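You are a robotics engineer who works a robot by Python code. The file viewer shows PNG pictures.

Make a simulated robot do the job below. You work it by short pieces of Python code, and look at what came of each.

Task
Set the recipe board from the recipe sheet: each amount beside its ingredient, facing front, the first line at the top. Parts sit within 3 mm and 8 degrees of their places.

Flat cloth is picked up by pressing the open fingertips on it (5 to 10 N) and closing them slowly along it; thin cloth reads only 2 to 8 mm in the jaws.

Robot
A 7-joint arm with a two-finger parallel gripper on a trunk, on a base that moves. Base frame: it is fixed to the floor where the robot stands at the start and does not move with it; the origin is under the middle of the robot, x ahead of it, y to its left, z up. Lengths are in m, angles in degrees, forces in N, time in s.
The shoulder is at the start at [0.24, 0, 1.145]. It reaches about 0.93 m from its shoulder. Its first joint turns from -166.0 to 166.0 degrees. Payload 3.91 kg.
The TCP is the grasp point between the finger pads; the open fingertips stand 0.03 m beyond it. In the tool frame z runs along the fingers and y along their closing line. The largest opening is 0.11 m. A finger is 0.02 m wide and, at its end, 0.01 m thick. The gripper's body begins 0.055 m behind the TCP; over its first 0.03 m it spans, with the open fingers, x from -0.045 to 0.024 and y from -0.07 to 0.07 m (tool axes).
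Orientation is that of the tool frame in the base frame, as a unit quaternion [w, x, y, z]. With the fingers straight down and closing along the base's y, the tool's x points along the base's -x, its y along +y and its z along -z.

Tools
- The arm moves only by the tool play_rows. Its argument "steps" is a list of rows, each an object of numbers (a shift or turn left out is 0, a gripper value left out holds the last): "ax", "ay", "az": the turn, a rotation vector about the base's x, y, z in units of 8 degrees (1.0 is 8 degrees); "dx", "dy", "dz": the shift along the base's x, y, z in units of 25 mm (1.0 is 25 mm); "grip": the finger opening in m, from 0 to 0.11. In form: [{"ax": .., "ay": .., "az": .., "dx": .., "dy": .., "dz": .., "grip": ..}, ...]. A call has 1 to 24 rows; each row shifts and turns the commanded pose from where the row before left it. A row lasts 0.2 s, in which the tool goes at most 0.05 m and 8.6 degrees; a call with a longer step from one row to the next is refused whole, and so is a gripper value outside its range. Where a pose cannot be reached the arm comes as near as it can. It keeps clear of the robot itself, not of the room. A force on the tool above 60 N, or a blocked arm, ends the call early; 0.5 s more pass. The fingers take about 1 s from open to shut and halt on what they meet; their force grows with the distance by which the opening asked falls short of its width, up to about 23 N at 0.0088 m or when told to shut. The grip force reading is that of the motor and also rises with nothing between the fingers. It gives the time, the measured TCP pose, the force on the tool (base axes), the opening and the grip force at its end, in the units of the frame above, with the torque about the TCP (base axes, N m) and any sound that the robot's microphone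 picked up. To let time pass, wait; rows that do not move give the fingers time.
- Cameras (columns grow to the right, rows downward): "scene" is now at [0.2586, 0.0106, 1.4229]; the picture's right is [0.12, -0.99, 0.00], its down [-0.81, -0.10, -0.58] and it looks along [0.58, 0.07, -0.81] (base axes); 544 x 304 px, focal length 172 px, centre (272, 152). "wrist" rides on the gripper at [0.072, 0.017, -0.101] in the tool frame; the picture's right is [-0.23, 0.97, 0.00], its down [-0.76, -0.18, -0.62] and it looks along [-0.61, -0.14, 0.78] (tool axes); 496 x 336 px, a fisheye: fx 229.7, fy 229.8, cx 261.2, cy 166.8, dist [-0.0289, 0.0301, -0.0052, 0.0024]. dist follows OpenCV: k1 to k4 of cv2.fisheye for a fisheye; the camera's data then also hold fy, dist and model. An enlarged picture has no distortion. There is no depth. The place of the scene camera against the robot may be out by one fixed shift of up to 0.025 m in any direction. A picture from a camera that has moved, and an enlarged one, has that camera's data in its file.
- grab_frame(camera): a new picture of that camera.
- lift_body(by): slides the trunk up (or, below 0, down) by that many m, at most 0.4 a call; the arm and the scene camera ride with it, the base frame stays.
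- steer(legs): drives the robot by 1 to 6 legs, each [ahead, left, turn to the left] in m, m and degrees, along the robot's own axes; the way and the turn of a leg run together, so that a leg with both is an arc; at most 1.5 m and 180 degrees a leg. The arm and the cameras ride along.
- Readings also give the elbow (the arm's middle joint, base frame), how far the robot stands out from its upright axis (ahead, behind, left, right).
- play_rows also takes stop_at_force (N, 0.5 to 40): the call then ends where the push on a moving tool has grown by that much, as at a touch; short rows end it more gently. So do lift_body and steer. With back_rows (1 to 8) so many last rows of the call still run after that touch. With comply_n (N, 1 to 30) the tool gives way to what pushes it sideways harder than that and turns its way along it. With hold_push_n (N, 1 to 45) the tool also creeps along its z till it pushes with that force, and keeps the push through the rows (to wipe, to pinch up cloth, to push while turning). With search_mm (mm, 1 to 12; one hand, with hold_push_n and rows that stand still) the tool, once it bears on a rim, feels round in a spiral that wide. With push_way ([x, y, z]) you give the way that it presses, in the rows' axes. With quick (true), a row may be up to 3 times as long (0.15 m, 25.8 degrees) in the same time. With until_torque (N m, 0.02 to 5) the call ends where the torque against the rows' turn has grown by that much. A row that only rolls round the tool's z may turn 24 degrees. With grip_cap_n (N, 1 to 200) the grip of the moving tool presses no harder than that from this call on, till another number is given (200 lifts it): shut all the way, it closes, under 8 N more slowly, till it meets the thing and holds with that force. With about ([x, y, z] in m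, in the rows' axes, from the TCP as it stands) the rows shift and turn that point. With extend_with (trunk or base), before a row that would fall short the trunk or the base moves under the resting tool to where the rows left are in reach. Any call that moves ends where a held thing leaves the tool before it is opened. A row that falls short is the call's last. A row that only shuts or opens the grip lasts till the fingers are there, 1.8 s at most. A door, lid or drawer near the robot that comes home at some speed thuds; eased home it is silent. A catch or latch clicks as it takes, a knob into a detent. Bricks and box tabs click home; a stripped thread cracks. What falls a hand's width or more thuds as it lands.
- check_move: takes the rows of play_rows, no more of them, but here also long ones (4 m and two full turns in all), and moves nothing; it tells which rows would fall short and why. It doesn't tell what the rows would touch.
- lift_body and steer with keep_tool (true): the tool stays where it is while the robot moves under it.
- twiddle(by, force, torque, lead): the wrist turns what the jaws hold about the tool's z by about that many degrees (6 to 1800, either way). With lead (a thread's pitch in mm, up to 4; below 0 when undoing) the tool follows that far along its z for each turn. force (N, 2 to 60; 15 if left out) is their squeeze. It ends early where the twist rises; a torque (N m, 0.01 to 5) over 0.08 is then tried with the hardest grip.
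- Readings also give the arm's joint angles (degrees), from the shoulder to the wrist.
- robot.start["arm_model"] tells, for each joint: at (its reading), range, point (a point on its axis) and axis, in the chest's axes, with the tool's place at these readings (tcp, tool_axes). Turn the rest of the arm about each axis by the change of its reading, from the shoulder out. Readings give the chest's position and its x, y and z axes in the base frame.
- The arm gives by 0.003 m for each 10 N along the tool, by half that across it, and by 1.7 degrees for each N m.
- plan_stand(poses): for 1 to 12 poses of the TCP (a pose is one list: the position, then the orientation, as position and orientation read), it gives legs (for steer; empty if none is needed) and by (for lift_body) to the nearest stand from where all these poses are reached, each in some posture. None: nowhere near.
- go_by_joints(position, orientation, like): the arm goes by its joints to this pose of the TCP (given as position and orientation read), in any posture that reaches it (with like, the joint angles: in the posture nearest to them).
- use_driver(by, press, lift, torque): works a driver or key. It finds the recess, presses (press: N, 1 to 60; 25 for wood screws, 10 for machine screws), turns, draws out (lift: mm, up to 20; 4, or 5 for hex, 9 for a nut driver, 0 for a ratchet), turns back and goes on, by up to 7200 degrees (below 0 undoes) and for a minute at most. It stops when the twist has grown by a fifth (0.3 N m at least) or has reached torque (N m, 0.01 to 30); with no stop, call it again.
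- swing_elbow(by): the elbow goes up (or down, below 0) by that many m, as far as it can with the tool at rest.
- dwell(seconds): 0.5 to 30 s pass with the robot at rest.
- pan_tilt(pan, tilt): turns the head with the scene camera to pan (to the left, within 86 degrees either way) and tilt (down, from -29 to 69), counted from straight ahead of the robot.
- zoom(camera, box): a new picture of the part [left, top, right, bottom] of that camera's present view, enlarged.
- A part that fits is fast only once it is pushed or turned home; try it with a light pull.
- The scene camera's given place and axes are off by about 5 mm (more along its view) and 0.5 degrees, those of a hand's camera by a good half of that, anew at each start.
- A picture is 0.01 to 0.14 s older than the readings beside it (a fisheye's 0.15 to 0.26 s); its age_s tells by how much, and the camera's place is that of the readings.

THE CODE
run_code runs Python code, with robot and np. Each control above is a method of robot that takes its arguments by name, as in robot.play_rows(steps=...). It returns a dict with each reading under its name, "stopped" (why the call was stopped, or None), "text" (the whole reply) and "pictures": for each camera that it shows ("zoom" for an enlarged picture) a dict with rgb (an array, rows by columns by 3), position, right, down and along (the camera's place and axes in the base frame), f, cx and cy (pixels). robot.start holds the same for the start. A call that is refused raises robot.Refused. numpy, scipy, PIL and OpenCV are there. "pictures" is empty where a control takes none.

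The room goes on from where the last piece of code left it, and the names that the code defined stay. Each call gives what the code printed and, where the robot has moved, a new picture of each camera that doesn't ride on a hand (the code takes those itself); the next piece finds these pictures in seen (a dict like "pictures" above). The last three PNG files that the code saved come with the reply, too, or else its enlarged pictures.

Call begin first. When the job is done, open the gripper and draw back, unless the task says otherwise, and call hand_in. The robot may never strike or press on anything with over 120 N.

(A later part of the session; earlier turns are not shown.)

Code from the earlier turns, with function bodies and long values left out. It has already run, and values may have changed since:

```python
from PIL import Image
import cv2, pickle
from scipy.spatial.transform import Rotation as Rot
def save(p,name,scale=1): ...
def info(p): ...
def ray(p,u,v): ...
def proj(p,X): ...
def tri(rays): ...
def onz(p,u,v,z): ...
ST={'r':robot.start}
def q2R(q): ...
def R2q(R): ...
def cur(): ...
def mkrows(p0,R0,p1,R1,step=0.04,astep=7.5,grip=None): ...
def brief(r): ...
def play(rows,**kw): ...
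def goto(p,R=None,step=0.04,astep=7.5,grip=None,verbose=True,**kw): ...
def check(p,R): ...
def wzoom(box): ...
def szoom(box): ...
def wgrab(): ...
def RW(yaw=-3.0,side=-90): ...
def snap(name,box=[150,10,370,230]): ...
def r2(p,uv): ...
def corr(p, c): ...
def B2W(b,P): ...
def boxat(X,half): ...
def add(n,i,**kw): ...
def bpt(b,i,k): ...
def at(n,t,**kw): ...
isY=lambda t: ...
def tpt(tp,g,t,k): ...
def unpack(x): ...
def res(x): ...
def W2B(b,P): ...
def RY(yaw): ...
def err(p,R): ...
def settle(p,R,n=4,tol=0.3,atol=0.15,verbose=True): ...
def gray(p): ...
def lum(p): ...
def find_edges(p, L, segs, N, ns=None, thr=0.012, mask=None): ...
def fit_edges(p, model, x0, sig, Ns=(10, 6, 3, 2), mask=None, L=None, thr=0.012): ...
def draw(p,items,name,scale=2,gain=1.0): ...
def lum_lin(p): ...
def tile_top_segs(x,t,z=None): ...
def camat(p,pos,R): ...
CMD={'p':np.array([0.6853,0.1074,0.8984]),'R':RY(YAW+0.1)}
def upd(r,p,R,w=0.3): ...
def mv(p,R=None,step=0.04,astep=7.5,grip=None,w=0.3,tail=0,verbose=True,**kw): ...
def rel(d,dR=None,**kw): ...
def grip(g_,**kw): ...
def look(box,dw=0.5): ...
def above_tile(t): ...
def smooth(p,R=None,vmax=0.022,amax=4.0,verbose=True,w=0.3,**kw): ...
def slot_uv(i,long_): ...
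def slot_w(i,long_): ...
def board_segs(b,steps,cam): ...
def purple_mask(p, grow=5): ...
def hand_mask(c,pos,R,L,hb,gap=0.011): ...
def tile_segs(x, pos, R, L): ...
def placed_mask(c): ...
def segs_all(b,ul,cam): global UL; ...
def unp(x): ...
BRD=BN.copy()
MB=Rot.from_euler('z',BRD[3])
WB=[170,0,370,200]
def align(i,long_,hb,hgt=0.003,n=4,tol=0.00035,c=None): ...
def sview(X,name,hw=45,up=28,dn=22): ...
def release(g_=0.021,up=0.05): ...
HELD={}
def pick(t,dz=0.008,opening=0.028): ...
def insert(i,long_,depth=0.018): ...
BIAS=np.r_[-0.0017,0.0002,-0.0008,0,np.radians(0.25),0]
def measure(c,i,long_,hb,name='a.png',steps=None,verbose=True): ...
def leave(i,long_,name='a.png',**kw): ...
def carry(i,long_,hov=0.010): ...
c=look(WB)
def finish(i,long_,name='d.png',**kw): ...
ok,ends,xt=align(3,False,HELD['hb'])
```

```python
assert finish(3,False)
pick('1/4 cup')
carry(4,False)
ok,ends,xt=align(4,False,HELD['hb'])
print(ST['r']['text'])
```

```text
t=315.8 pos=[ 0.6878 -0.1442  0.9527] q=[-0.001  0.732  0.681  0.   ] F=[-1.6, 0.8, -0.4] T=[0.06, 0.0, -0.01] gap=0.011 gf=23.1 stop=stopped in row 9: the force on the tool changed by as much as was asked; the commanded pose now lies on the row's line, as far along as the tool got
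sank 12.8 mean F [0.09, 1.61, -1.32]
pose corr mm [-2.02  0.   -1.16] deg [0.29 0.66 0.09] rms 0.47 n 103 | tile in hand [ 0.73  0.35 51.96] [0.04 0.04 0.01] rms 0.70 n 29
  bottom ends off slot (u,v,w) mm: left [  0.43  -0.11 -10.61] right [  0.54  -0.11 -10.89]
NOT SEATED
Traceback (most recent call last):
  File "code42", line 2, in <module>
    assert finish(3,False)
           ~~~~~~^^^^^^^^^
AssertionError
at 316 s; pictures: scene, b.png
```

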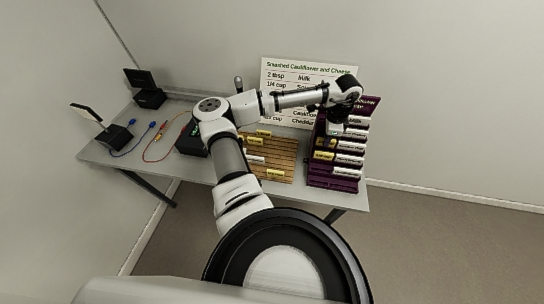

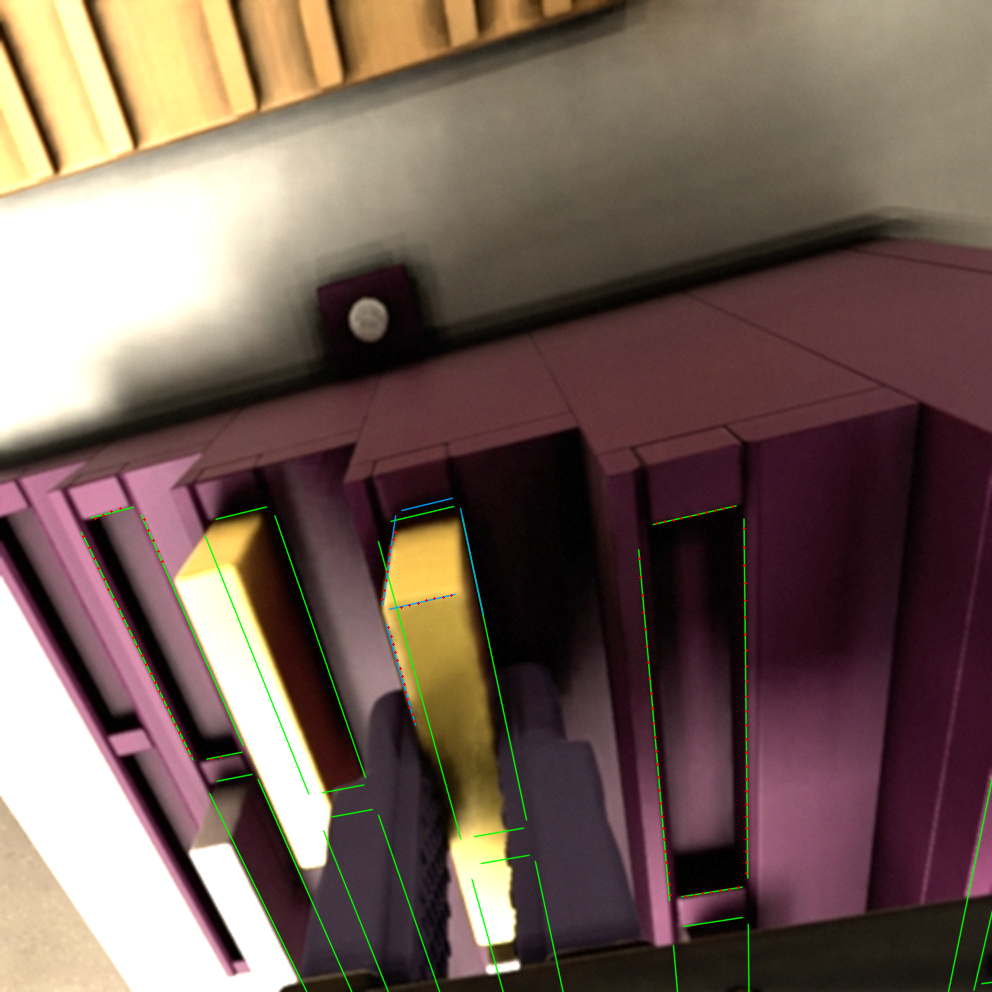

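```python
rel(MB.apply([-0.0002,0.0005,0]),verbose=False)
sank,ends=insert(3,False,depth=0.005)
assert ends[:,2].max()<-0.012
leave(3,False,name='d.png')
pick('1/4 cup')
carry(4,False)
ok,ends,xt=align(4,False,HELD['hb'])
print(ST['r']['text'])
```

```text
t=318.8 pos=[ 0.6874 -0.1432  0.9515] q=[0.    0.732 0.681 0.   ] F=[0.8, 0.7, -0.1] T=[0.02, -0.01, 0.03] gap=0.011 gf=22.6 stop=stopped in row 3: the force on the tool changed by as much as was asked; the commanded pose now lies on the row's line, as far along as the tool got
sank 1.2 mean F [-0.3, 0.22, -0.31]
pose corr mm [-1.64 -0.92 -0.72] deg [0.12 0.67 0.06] rms 0.46 n 102 | tile in hand [ 0.71  0.38 51.96] [0.04 0.03 0.01] rms 0.70 n 29
  bottom ends off slot (u,v,w) mm: left [  0.45  -0.22 -11.48] right [  0.53  -0.22 -11.55]
Traceback (most recent call last):
  File "code43", line 4, in <module>
    assert ends[:,2].max()<-0.012
           ^^^^^^^^^^^^^^^^^^^^^^
AssertionError
at 319 s; pictures: scene, b.png
```

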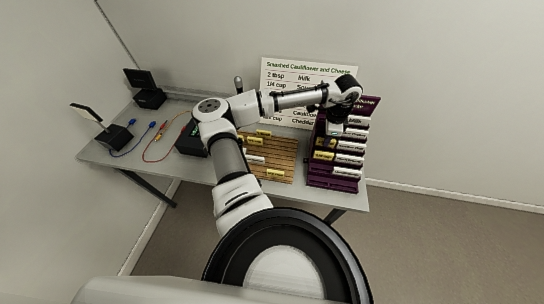

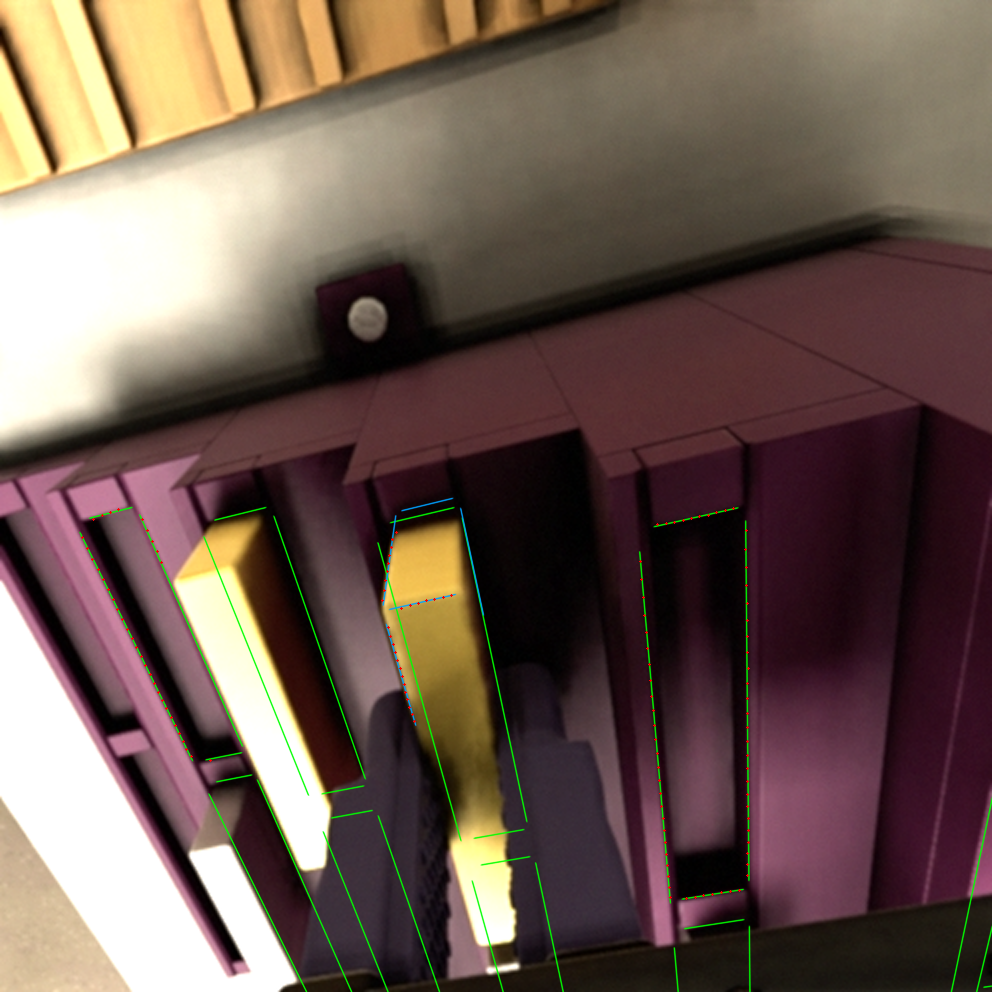

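```python
rel([0,0,-0.002],step=0.001,tail=2)
c=look(WB); print(ST['r'].get('mean force')); ends,xt,xb=measure(c,3,False,HELD['hb'],name=None)
leave(3,False,name='d.png')
pick('1/4 cup')
carry(4,False)
ok,ends,xt=align(4,False,HELD['hb'])
print(ST['r']['text'])
```

```text
t=320.4 pos=[ 0.6864 -0.1436  0.9516] q=[0.    0.732 0.681 0.   ] F=[0.4, 0.6, -0.5] T=[0.01, -0.02, -0.02] gap=0.011 gf=23.7 stop=None
[0.11, 0.14, -0.22]
pose corr mm [-2.07 -0.91 -0.1 ] deg [0.11 0.65 0.11] rms 0.54 n 102 | tile in hand [ 0.74  0.38 51.96] [0.04 0.02 0.02] rms 0.68 n 28
  bottom ends off slot (u,v,w) mm: left [  0.01  -0.22 -12.88] right [  0.14  -0.22 -12.93]
t=322.1 pos=[ 0.6864 -0.1436  0.9516] q=[0.    0.732 0.681 0.   ] F=[-1.0, 0.3, 0.0] T=[0.03, -0.02, -0.01] gap=0.021 gf=0.1 stop=None
t=323.7 pos=[ 0.685  -0.145   0.9802] q=[0.    0.732 0.681 0.   ] F=[-0.2, -0.4, -0.3] T=[-0.02, -0.01, -0.01] gap=0.021 gf=0.2 stop=None
1/4 cup seen [0.7422 0.15  ] -4.08 prior [0.7403 0.1485] rms 0.56 59
t=337.0 pos=[0.7413 0.15   0.8559] q=[0.    0.733 0.681 0.   ] F=[0.0, -0.3, -0.3] T=[0.04, 0.01, 0.0] gap=0.0111 gf=23.0 stop=None
t=341.3 pos=[0.7413 0.1502 0.9263] q=[0.    0.733 0.681 0.   ] F=[0.9, 0.3, -0.4] T=[0.01, 0.03, 0.01] gap=0.0111 gf=22.8 stop=None
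hb 0.052082360384787973
t=348.9 pos=[ 0.7271 -0.1457  1.0032] q=[0.    0.733 0.681 0.   ] F=[-0.6, 0.4, -0.2] T=[0.01, -0.02, 0.0] gap=0.0111 gf=23.2 stop=None
pose corr mm [-0.69 -0.88 -2.05] deg [-0.01  0.28  0.02] rms 0.48 n 73 | tile in hand [-1.05  0.06 52.51] [ 0.14 -0.43 -0.01] rms 0.53 n 48
  bottom ends off slot (u,v,w) mm: left [ 0.96 -1.76  8.17] right [ 1.02 -1.75  8.74]
pose corr mm [-0.95 -1.1  -1.39] deg [-0.13  0.31  0.06] rms 0.50 n 68 | tile in hand [-1.03  0.14 52.36] [ 0.09 -0.48 -0.03] rms 0.50 n 48
  bottom ends off slot (u,v,w) mm: left [-0.26 -0.33  3.42] right [-0.12 -0.33  4.19]
aligned
time_s: 350.5
position: [0.7259, -0.1449, 1.0002]
orientation: [0.0, 0.733, 0.681, 0.0]
wrist_force: [-0.4, 0.4, -0.4]
mean force: [0.12, -0.09, -0.23]
ft_torque: [0.0, 0.0, 0.01]
finger_gap: 0.0111
grasp_force: 23.4
joint angles: [-34.2, 89.9, 85.0, 101.9, -91.1, -94.9, 26.5]
elbow: [0.5556, 0.1721, 1.1735]
trunk travel left (down, up): [-0.685, -0.003]
robot x, y, heading: [-0.0026, -0.0013, 0.1]
stands out: [0.784, 0.34, 0.34, 0.34]
chest position: [0.1391, -0.0012, 1.1695]
chest axes: [[1.0, 0.0, 0.0], [0.0, 1.0, 0.0], [0.0, 0.0, 1.0]]
head pan, tilt: [6.8, 54.5]
at 351 s; pictures: scene, d.png, c.png, a.png
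```

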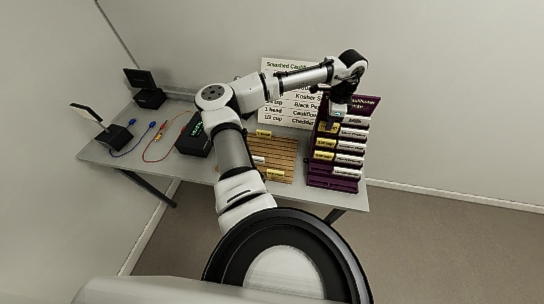

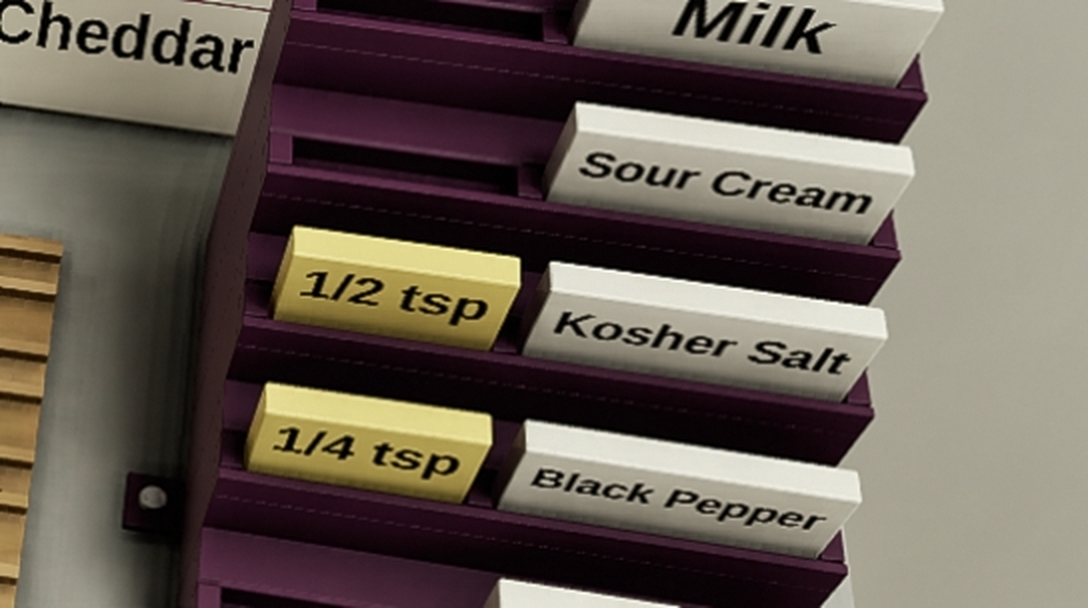

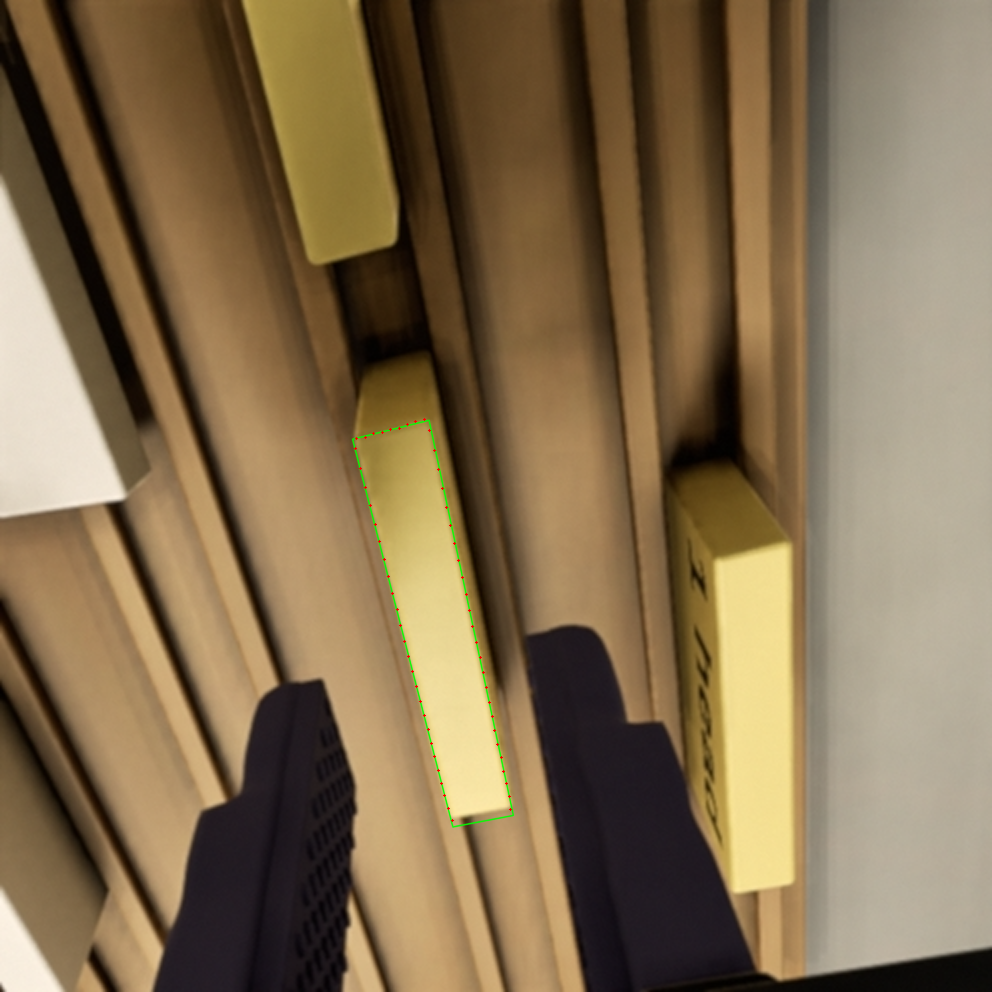

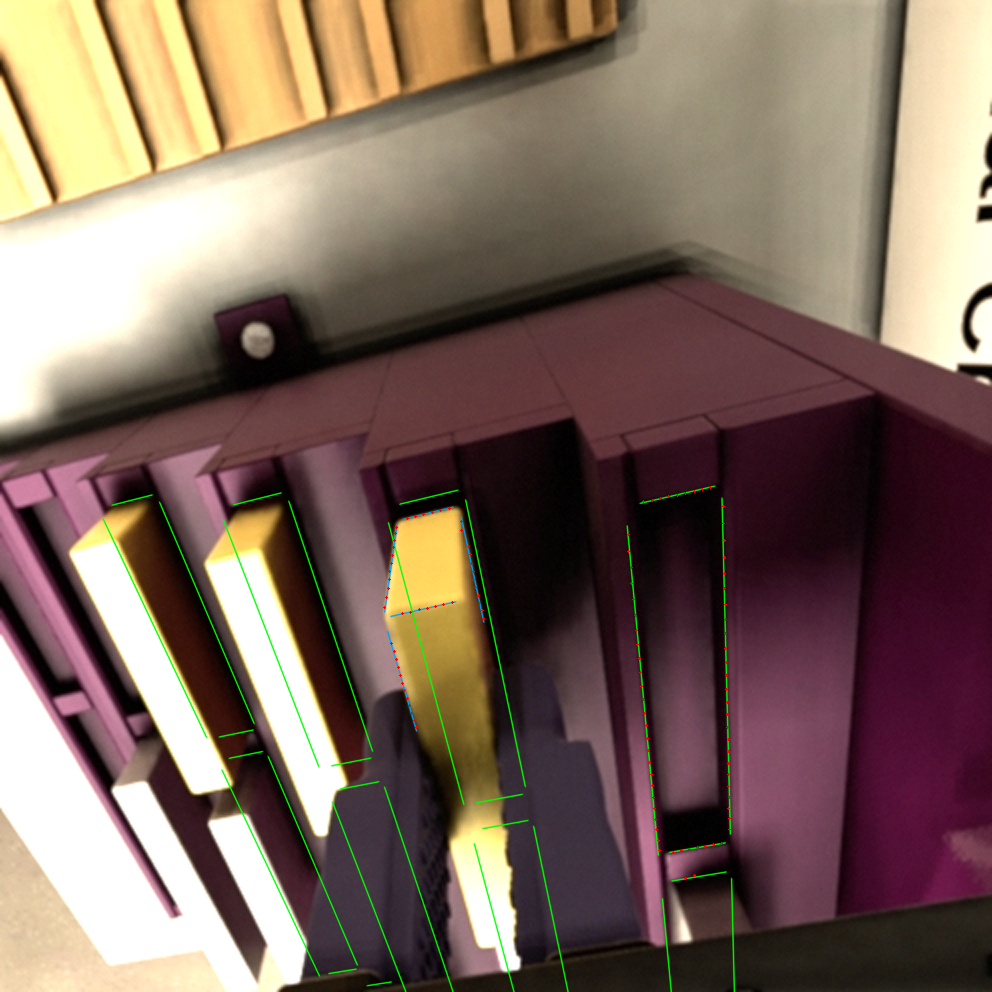

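```python
_measure=measure
def measure(c,i,long_,hb,name='a.png',steps=None,verbose=True): return _measure(c,i,long_,hb,name=name,steps=range(6),verbose=verbose)
rel(MB.apply([0,0.0004,0]),verbose=False,tail=1)
ok,ends,xt=align(4,False,HELD['hb'],hgt=0.003)
def finish(i,long_,name='d.png',**kw):
    sank,ends=insert(i,long_)
    if -0.0125<ends[:,2].max()<-0.007:
        F=np.array(ST['r'].get('mean force',[0,0,0])); d=np.r_[np.clip(F[:2]*0.0003,-0.0006,0.0006),max(-0.004,-0.0133-ends[:,2].mean())]
        rel(d,step=0.001,tail=2); c=look(WB); print('mean F',ST['r'].get('mean force')); ends,xt,xb=measure(c,i,long_,HELD['hb'],name='b.png')
    if ends[:,2].max()<-0.0115:
        leave(i,long_,name=name,**kw); return True
    print('NOT SEATED'); return False
if ok: finish(4,False)
```

```text
pose corr mm [-1.09 -0.43 -0.91] deg [0.12 0.45 0.08] rms 0.80 n 140 | tile in hand [-1.04  0.13 52.38] [ 0.1  -0.45 -0.03] rms 0.47 n 47
  bottom ends off slot (u,v,w) mm: left [-0.61  0.94  4.05] right [-0.45  0.94  4.5 ]
pose corr mm [-1.29 -0.6  -0.64] deg [0.51 0.78 0.28] rms 0.59 n 106 | tile in hand [-1.07  0.09 52.42] [ 0.12 -0.46 -0.03] rms 0.50 n 47
  bottom ends off slot (u,v,w) mm: left [-0.74  0.12  3.22] right [-0.34  0.12  3.22]
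aligned
t=354.9 pos=[ 0.7267 -0.1451  0.9802] q=[0.    0.733 0.681 0.   ] F=[-0.5, -0.8, 0.7] T=[0.04, -0.01, -0.02] gap=0.0111 gf=22.9 stop=None
sank 16.4 mean F [0.12, -0.24, 0.94]
pose corr mm [-0.65 -0.63 -0.79] deg [0.15 0.53 0.1 ] rms 0.67 n 93 | tile in hand [-0.38  0.32 52.13] [0.03 0.08 0.01] rms 0.51 n 28
  bottom ends off slot (u,v,w) mm: left [  0.51   0.52 -14.52] right [  0.64   0.52 -14.74]
t=356.5 pos=[ 0.7262 -0.1434  0.9795] q=[0.    0.733 0.681 0.   ] F=[0.6, 0.8, 1.1] T=[-0.01, -0.02, 0.04] gap=0.0211 gf=0.1 stop=None
t=358.1 pos=[ 0.7268 -0.1452  1.0076] q=[0.    0.733 0.681 0.   ] F=[0.1, -0.2, 0.4] T=[-0.01, 0.01, -0.01] gap=0.0211 gf=0.0 stop=None
at 362 s; pictures: scene, a.png, b.png, d.png
```

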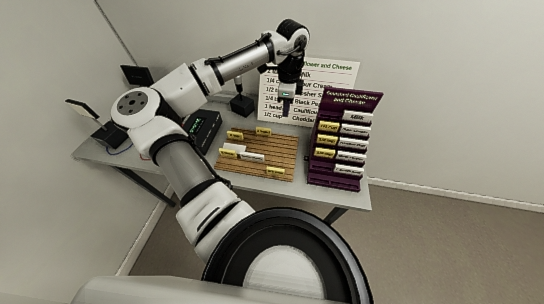

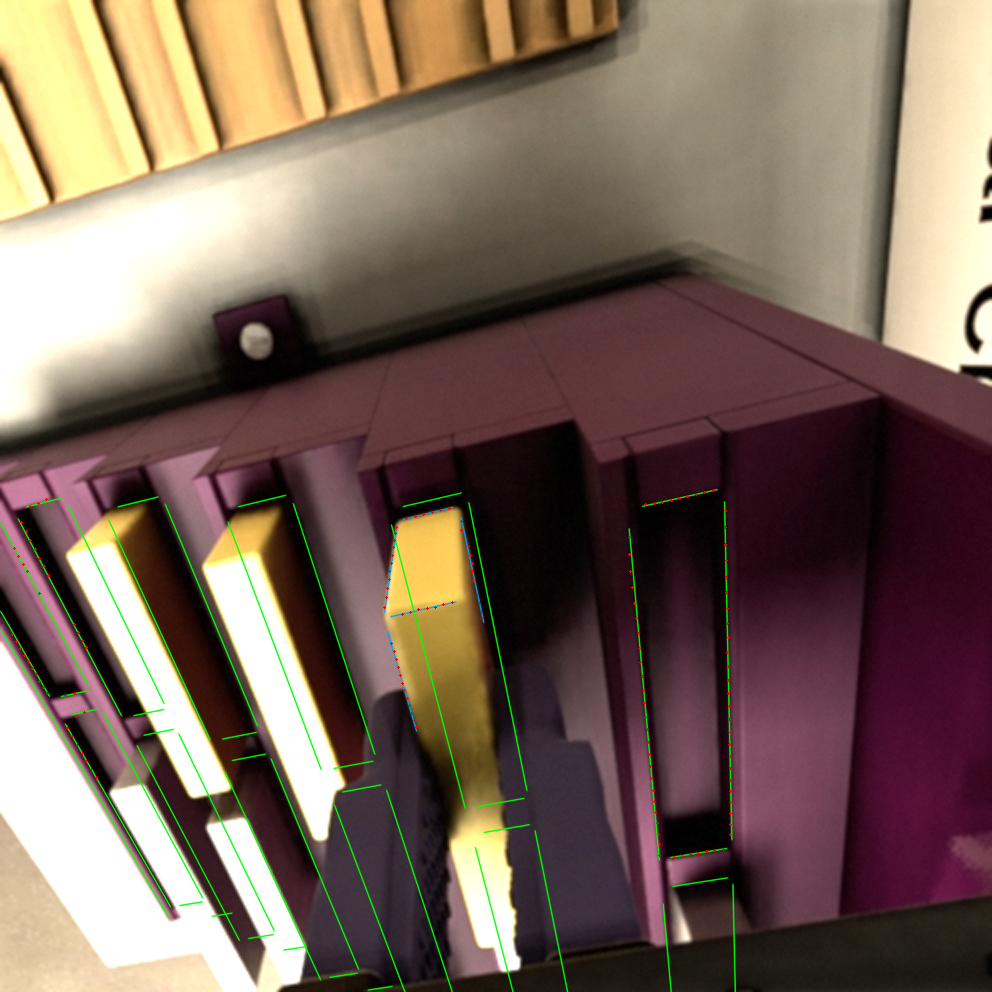

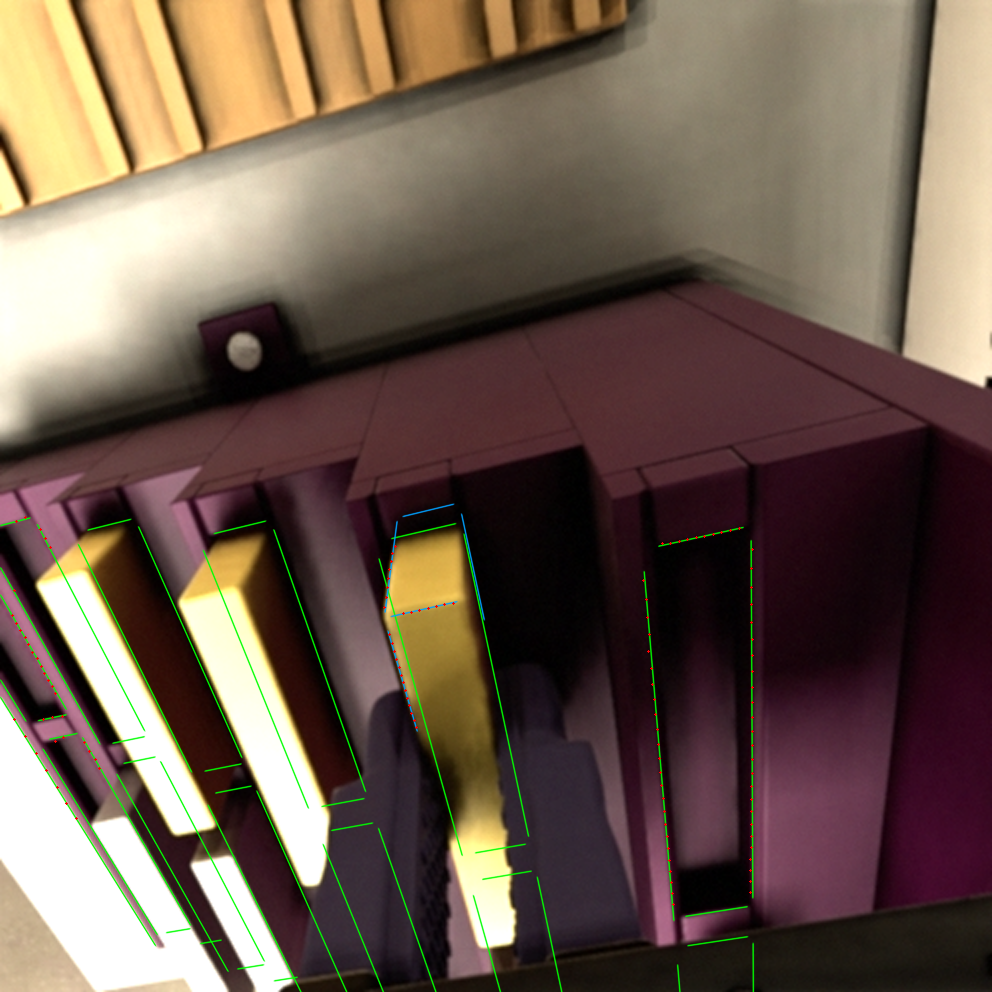

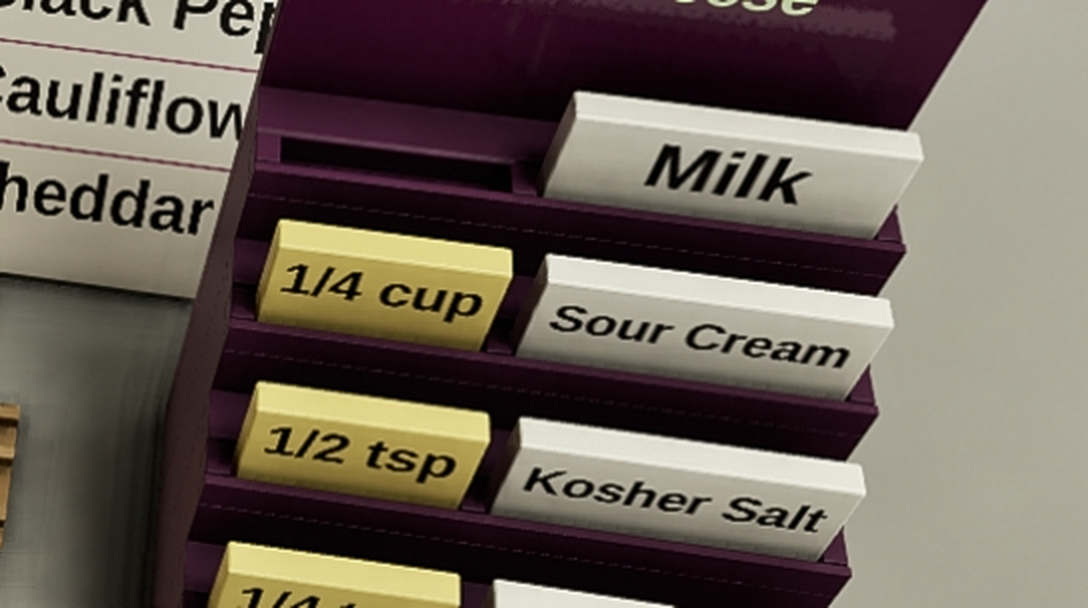

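```python
def hand_mask(c,pos,R,L,hb,gap=0.011):
    m=np.zeros(c['rgb'].shape[:2],np.uint8)
    def box(lo,hi):
        pts=np.array([[x,y,z] for x in (lo[0],hi[0]) for y in (lo[1],hi[1]) for z in (lo[2],hi[2])])
        uv=proj(c,pos+R.apply(pts)); cv2.fillConvexPoly(m,cv2.convexHull(np.clip(uv,-3000,3000).astype(np.int32)),1)
    g2=gap/2
    for s_ in (1,-1):
        box((-0.011,s_*(g2-0.002),-0.03),(0.011,s_*(g2+0.0115),0.031)); box((-0.012,s_*(g2-0.002),-0.05),(0.012,s_*(g2+0.017),0.012))
    box((-0.045,-0.08,-0.075),(0.026,0.08,-0.053))
    if L: box((-L/2-0.002,-0.007,hb-0.046),(L/2-0.002,0.007,hb))
    return cv2.dilate(m,np.ones((9,9),np.uint8))>0
pick('2 tbsp',dz=0.0105)
carry(5,False,hov=0.012)
c=look(WB); ends,xt,xb=measure(c,5,False,HELD['hb'])
sview(slot_w(5,False)+[0.02,0,0.04],'b.png',hw=60,up=40,dn=35);
```

```text
2 tbsp seen [0.6475 0.2482] -4.05 prior [0.6474 0.2477] rms 0.51 55
t=369.6 pos=[0.6479 0.2475 0.8596] q=[0.001 0.733 0.681 0.   ] F=[-0.5, 0.2, -0.6] T=[0.0, 0.0, 0.01] gap=0.0111 gf=23.4 stop=None
t=374.0 pos=[0.6491 0.2476 0.9282] q=[0.001 0.733 0.681 0.   ] F=[1.3, -0.7, -1.0] T=[-0.03, 0.0, 0.01] gap=0.011 gf=22.7 stop=None
hb 0.055182360384787854
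t=383.5 pos=[ 0.7666 -0.1493  1.0379] q=[0.    0.733 0.681 0.   ] F=[0.4, -0.2, -0.1] T=[0.01, -0.01, -0.03] gap=0.011 gf=22.8 stop=None
pose corr mm [-1.08  0.65 -0.2 ] deg [ 0.01  0.46 -0.11] rms 0.56 n 19 | tile in hand [ 0.67  0.23 55.34] [ 0.03 -0.43 -0.01] rms 0.42 n 44
  bottom ends off slot (u,v,w) mm: left [ 0.42  1.28 12.18] right [ 0.31  1.28 12.74]
at 384 s; pictures: scene, c.png, a.png, b.png
```

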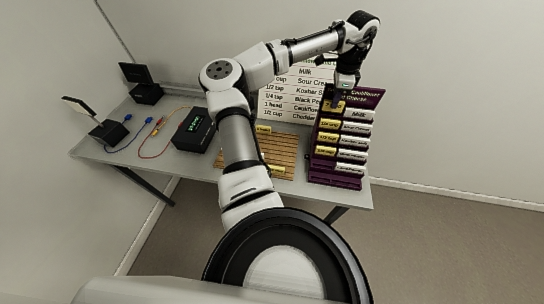

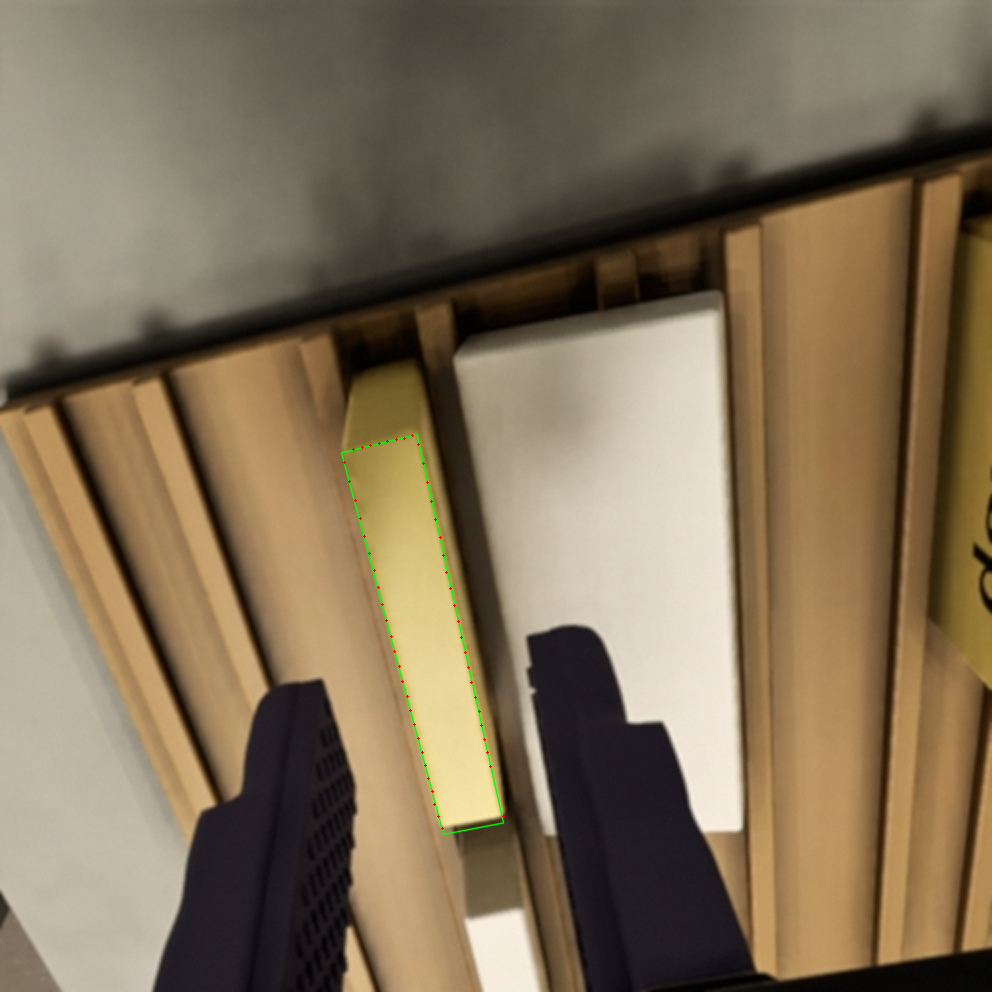

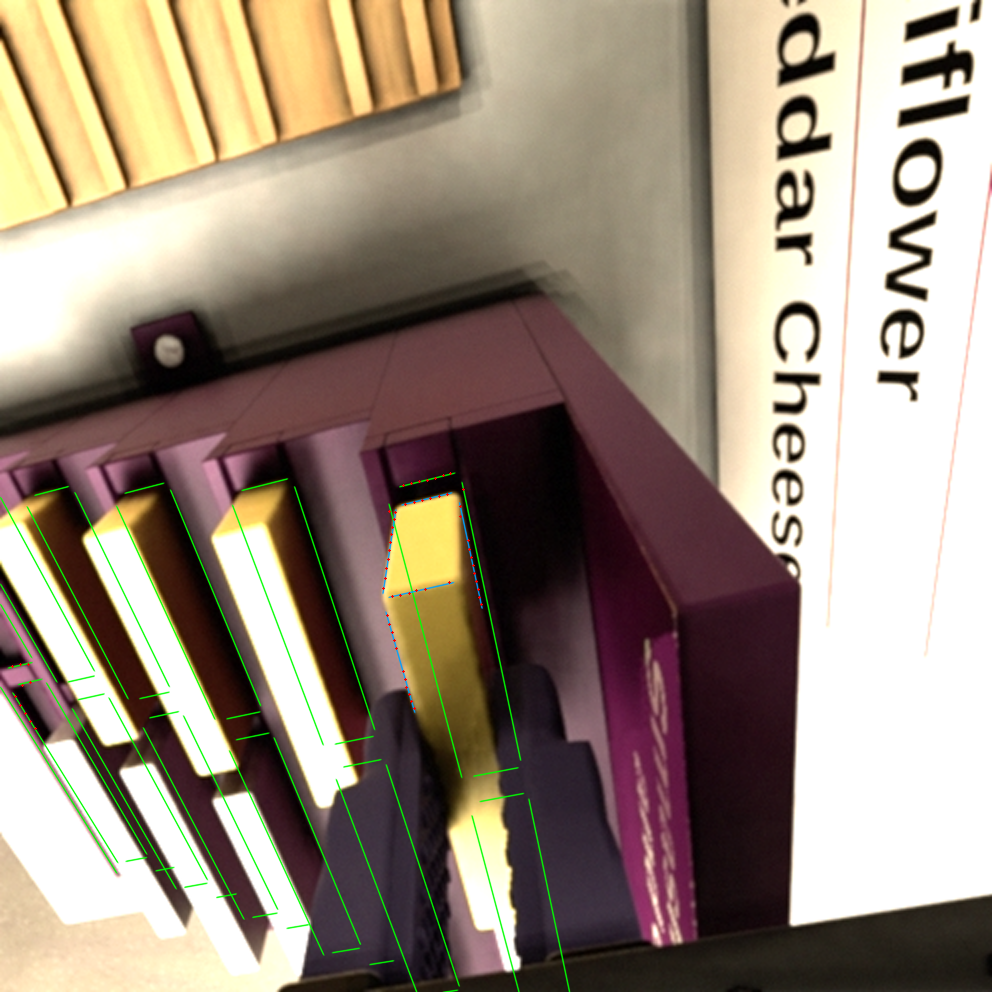

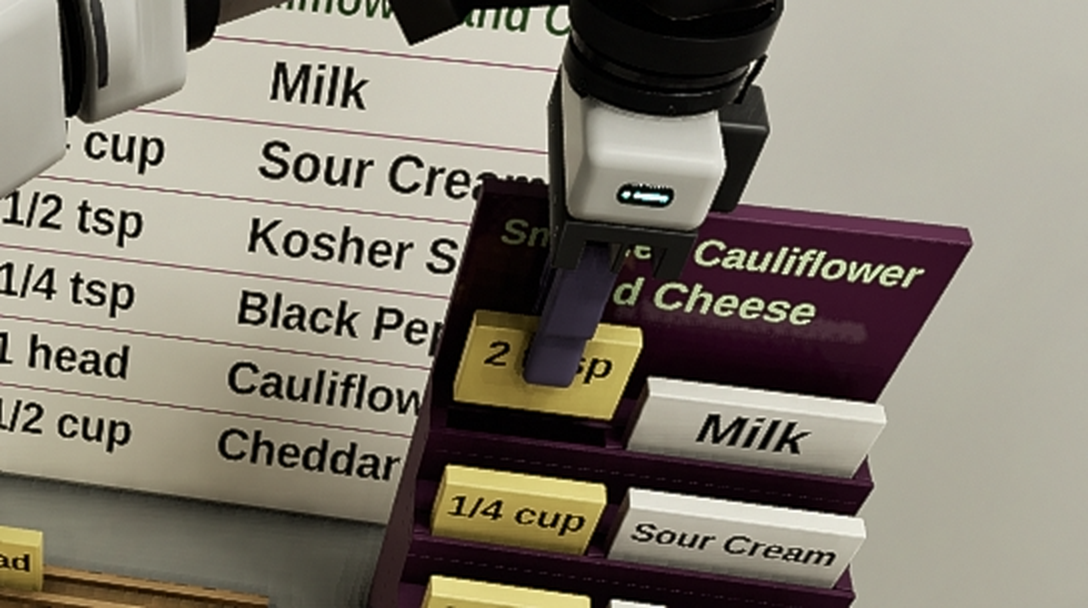

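```python
ok,ends,xt=align(5,False,HELD['hb'],c=c)
cz=look([235,60,315,140]); Image.fromarray(np.clip(cz['rgb']*1.8,0,255).astype(np.uint8)).resize((992,992),Image.LANCZOS).save('c.png')
assert ok
sank,ends=insert(5,False,depth=ends[:,2].mean()+0.0105)
```

```text
pose corr mm [-1.08  0.65 -0.2 ] deg [ 0.01  0.46 -0.11] rms 0.56 n 19 | tile in hand [ 0.67  0.23 55.34] [ 0.03 -0.43 -0.01] rms 0.42 n 44
  bottom ends off slot (u,v,w) mm: left [ 0.42  1.28 12.18] right [ 0.31  1.28 12.74]
pose corr mm [-2.12 -1.98  0.28] deg [-0.08  0.37  0.  ] rms 0.68 n 21 | tile in hand [ 0.58  0.17 55.48] [ 0.06 -0.54 -0.01] rms 0.41 n 42
  bottom ends off slot (u,v,w) mm: left [-0.83 -2.88  2.94] right [-0.79 -2.88  3.74]
pose corr mm [-2.7  -0.98 -0.16] deg [ 0.13  0.3  -0.21] rms 0.59 n 11 | tile in hand [ 0.55  0.13 55.52] [ 0.1  -0.49 -0.01] rms 0.47 n 44
  bottom ends off slot (u,v,w) mm: left [-0.64  0.7   2.62] right [-0.86  0.7   3.1 ]
pose corr mm [-4.12 -1.13 -1.62] deg [ 0.17  0.33 -0.24] rms 0.85 n 31 | tile in hand [ 0.55  0.16 55.5 ] [ 0.08 -0.55 -0.01] rms 0.46 n 43
  bottom ends off slot (u,v,w) mm: left [-1.4  -0.11  1.17] right [-1.65 -0.11  1.67]
pose corr mm [-2.02 -0.06 -0.01] deg [ 0.03  0.39 -0.13] rms 0.54 n 11 | tile in hand [ 0.6   0.17 55.49] [ 0.09 -0.48 -0.02] rms 0.51 n 43
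  bottom ends off slot (u,v,w) mm: left [1.79 1.13 4.09] right [1.68 1.13 4.67]
Traceback (most recent call last):
  File "code47", line 4, in <module>
    assert ok
           ^^
AssertionError
at 389 s; pictures: scene, a.png, c.png
```

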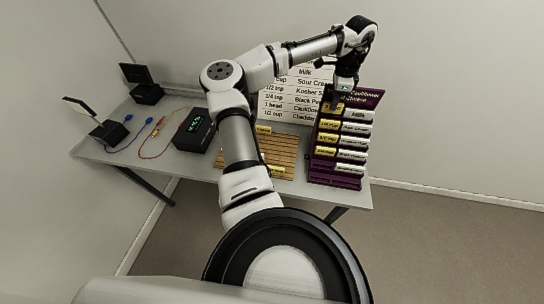

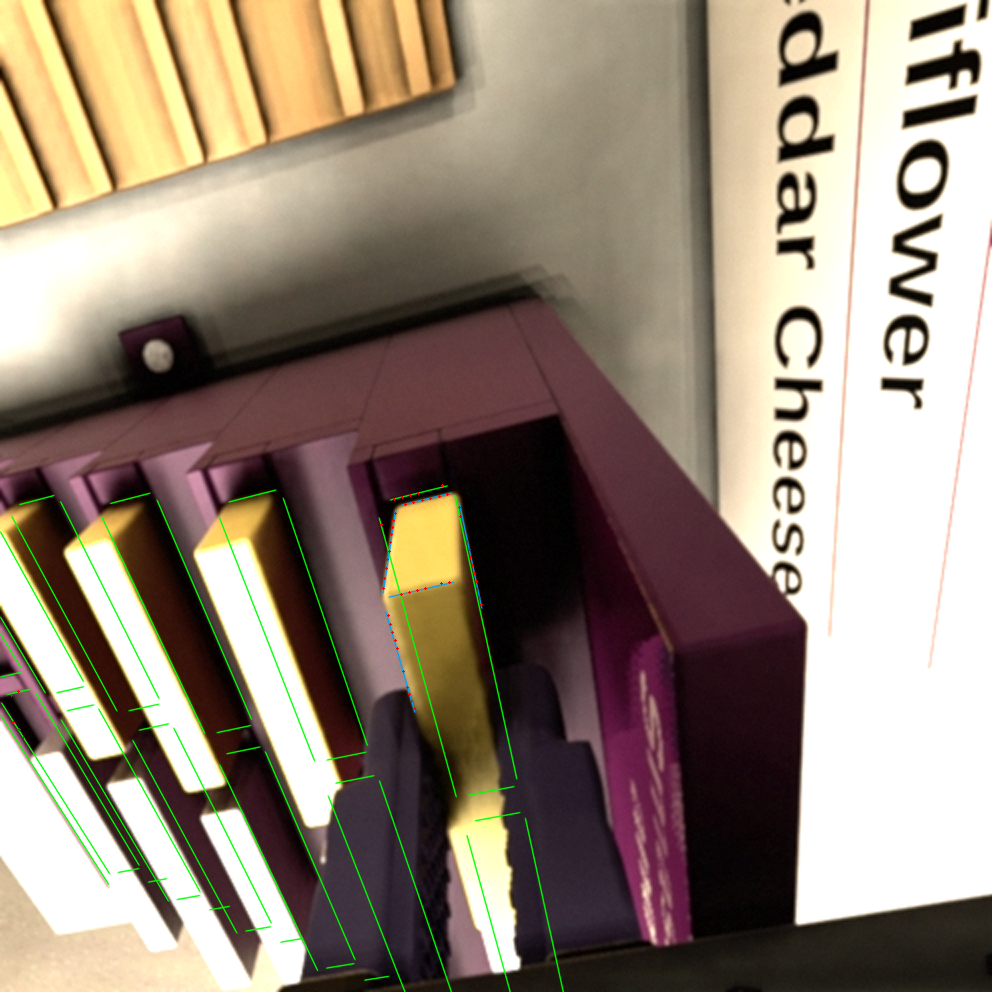

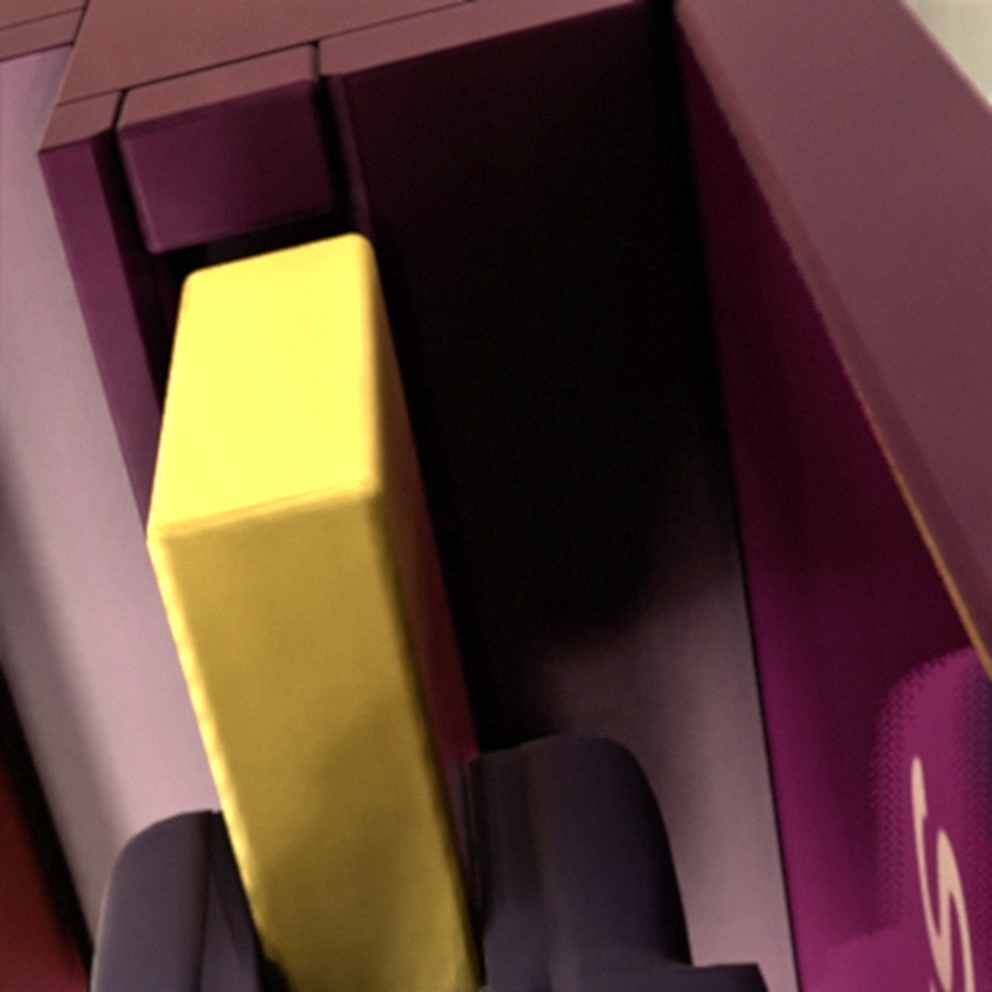

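```python
print(brief(ST['r']),CMD['p'])
def manual(cz,i,wallF,wallB,tileF,tileB,hb):
    pos=CMD['p']+BIAS[:3]; R=Rot.from_rotvec(BIAS[3:])*CMD['R']; cc=camat(cz,pos,R)
    zw=BRD[2]+i*0.03-0.0022; zt=pos[2]-hb
    wf,wb=[W2B(BRD,onz(cc,uv[0]/2,uv[1]/2,zw))[0] for uv in (wallF,wallB)]
    tf,tb=[W2B(BRD,onz(cc,uv[0]/2,uv[1]/2,zt))[0] for uv in (tileF,tileB)]
    print('wall',wf,wb,'tile',tf,tb)
    d=(tf+tb)/2-(wf+wb)/2; off=np.array([d[0],d[1]+0.0008,zt-BRD[2]-i*0.03]); print('offset mm',off*1e3); return off
off=manual(cz,5,(150,253),(333,207),(186,273),(368,230),0.0555)
```

```text
t=388.9 pos=[ 0.7679 -0.1477  1.0309] q=[-0.001  0.732  0.681 -0.001] F=[0.2, -0.2, -0.2] T=[-0.03, 0.02, 0.01] gap=0.011 gf=22.8 stop=None [ 0.7689 -0.1486  1.0302]
wall [ 0.2057 -0.0066  0.1478] [ 0.2179 -0.0065  0.1478] tile [ 0.2084 -0.0067  0.1536] [ 0.2201 -0.0068  0.1536]
offset mm [2.4262 0.5801 3.58  ]
at 389 s; pictures: none, as the robot has not moved
```

```python
rel(MB.apply([-0.0022,-0.0004,-0.0005]),step=0.002,tail=1)
cz=look([235,60,315,140]); Image.fromarray(np.clip(cz['rgb']*1.8,0,255).astype(np.uint8)).resize((992,992),Image.LANCZOS).save('c.png')
```

```text
t=389.6 pos=[ 0.7663 -0.1485  1.0294] q=[-0.001  0.732  0.681 -0.001] F=[0.3, 1.0, -0.5] T=[0.0, 0.01, -0.04] gap=0.011 gf=22.7 stop=None
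at 390 s; pictures: scene, c.png
```

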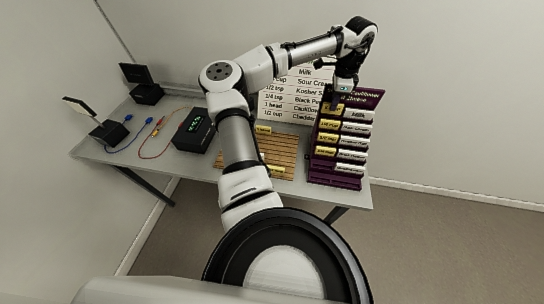

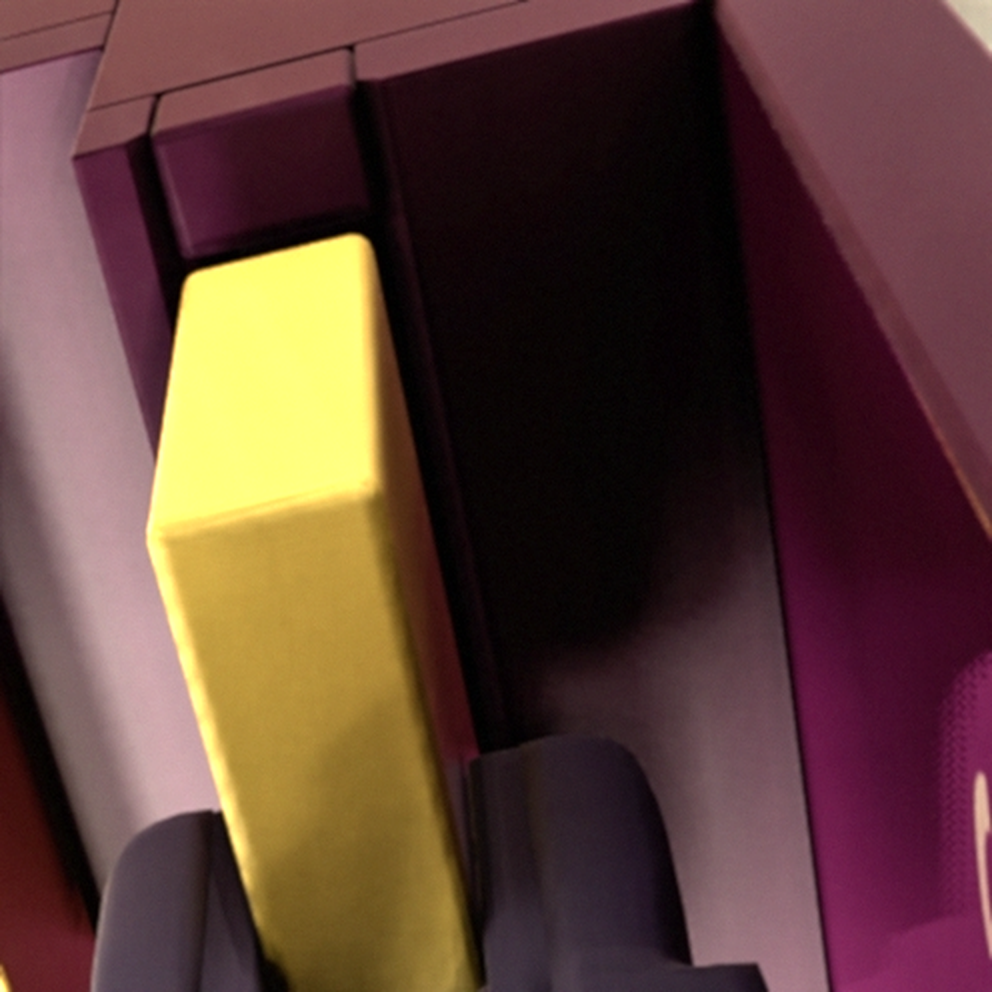

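```python
off=manual(cz,5,(185,259),(369,215),(186,273),(368,230),0.0555)
rel(MB.apply([-off[0]*0.5,-off[1]*0.8,0]),step=0.002,tail=1)
cz=look([235,60,315,140]); Image.fromarray(np.clip(cz['rgb']*1.8,0,255).astype(np.uint8)).resize((992,992),Image.LANCZOS).save('c.png')
```

```text
wall [ 0.2057 -0.0077  0.1478] [ 0.2179 -0.0078  0.1478] tile [ 0.2062 -0.0071  0.1531] [ 0.2179 -0.0072  0.1531]
offset mm [0.2546 1.3828 3.08  ]
t=390.8 pos=[ 0.7655 -0.1494  1.0294] q=[-0.001  0.732  0.681 -0.001] F=[-0.1, -0.3, -0.4] T=[0.0, 0.01, 0.01] gap=0.011 gf=23.2 stop=None
at 391 s; pictures: scene, c.png
```

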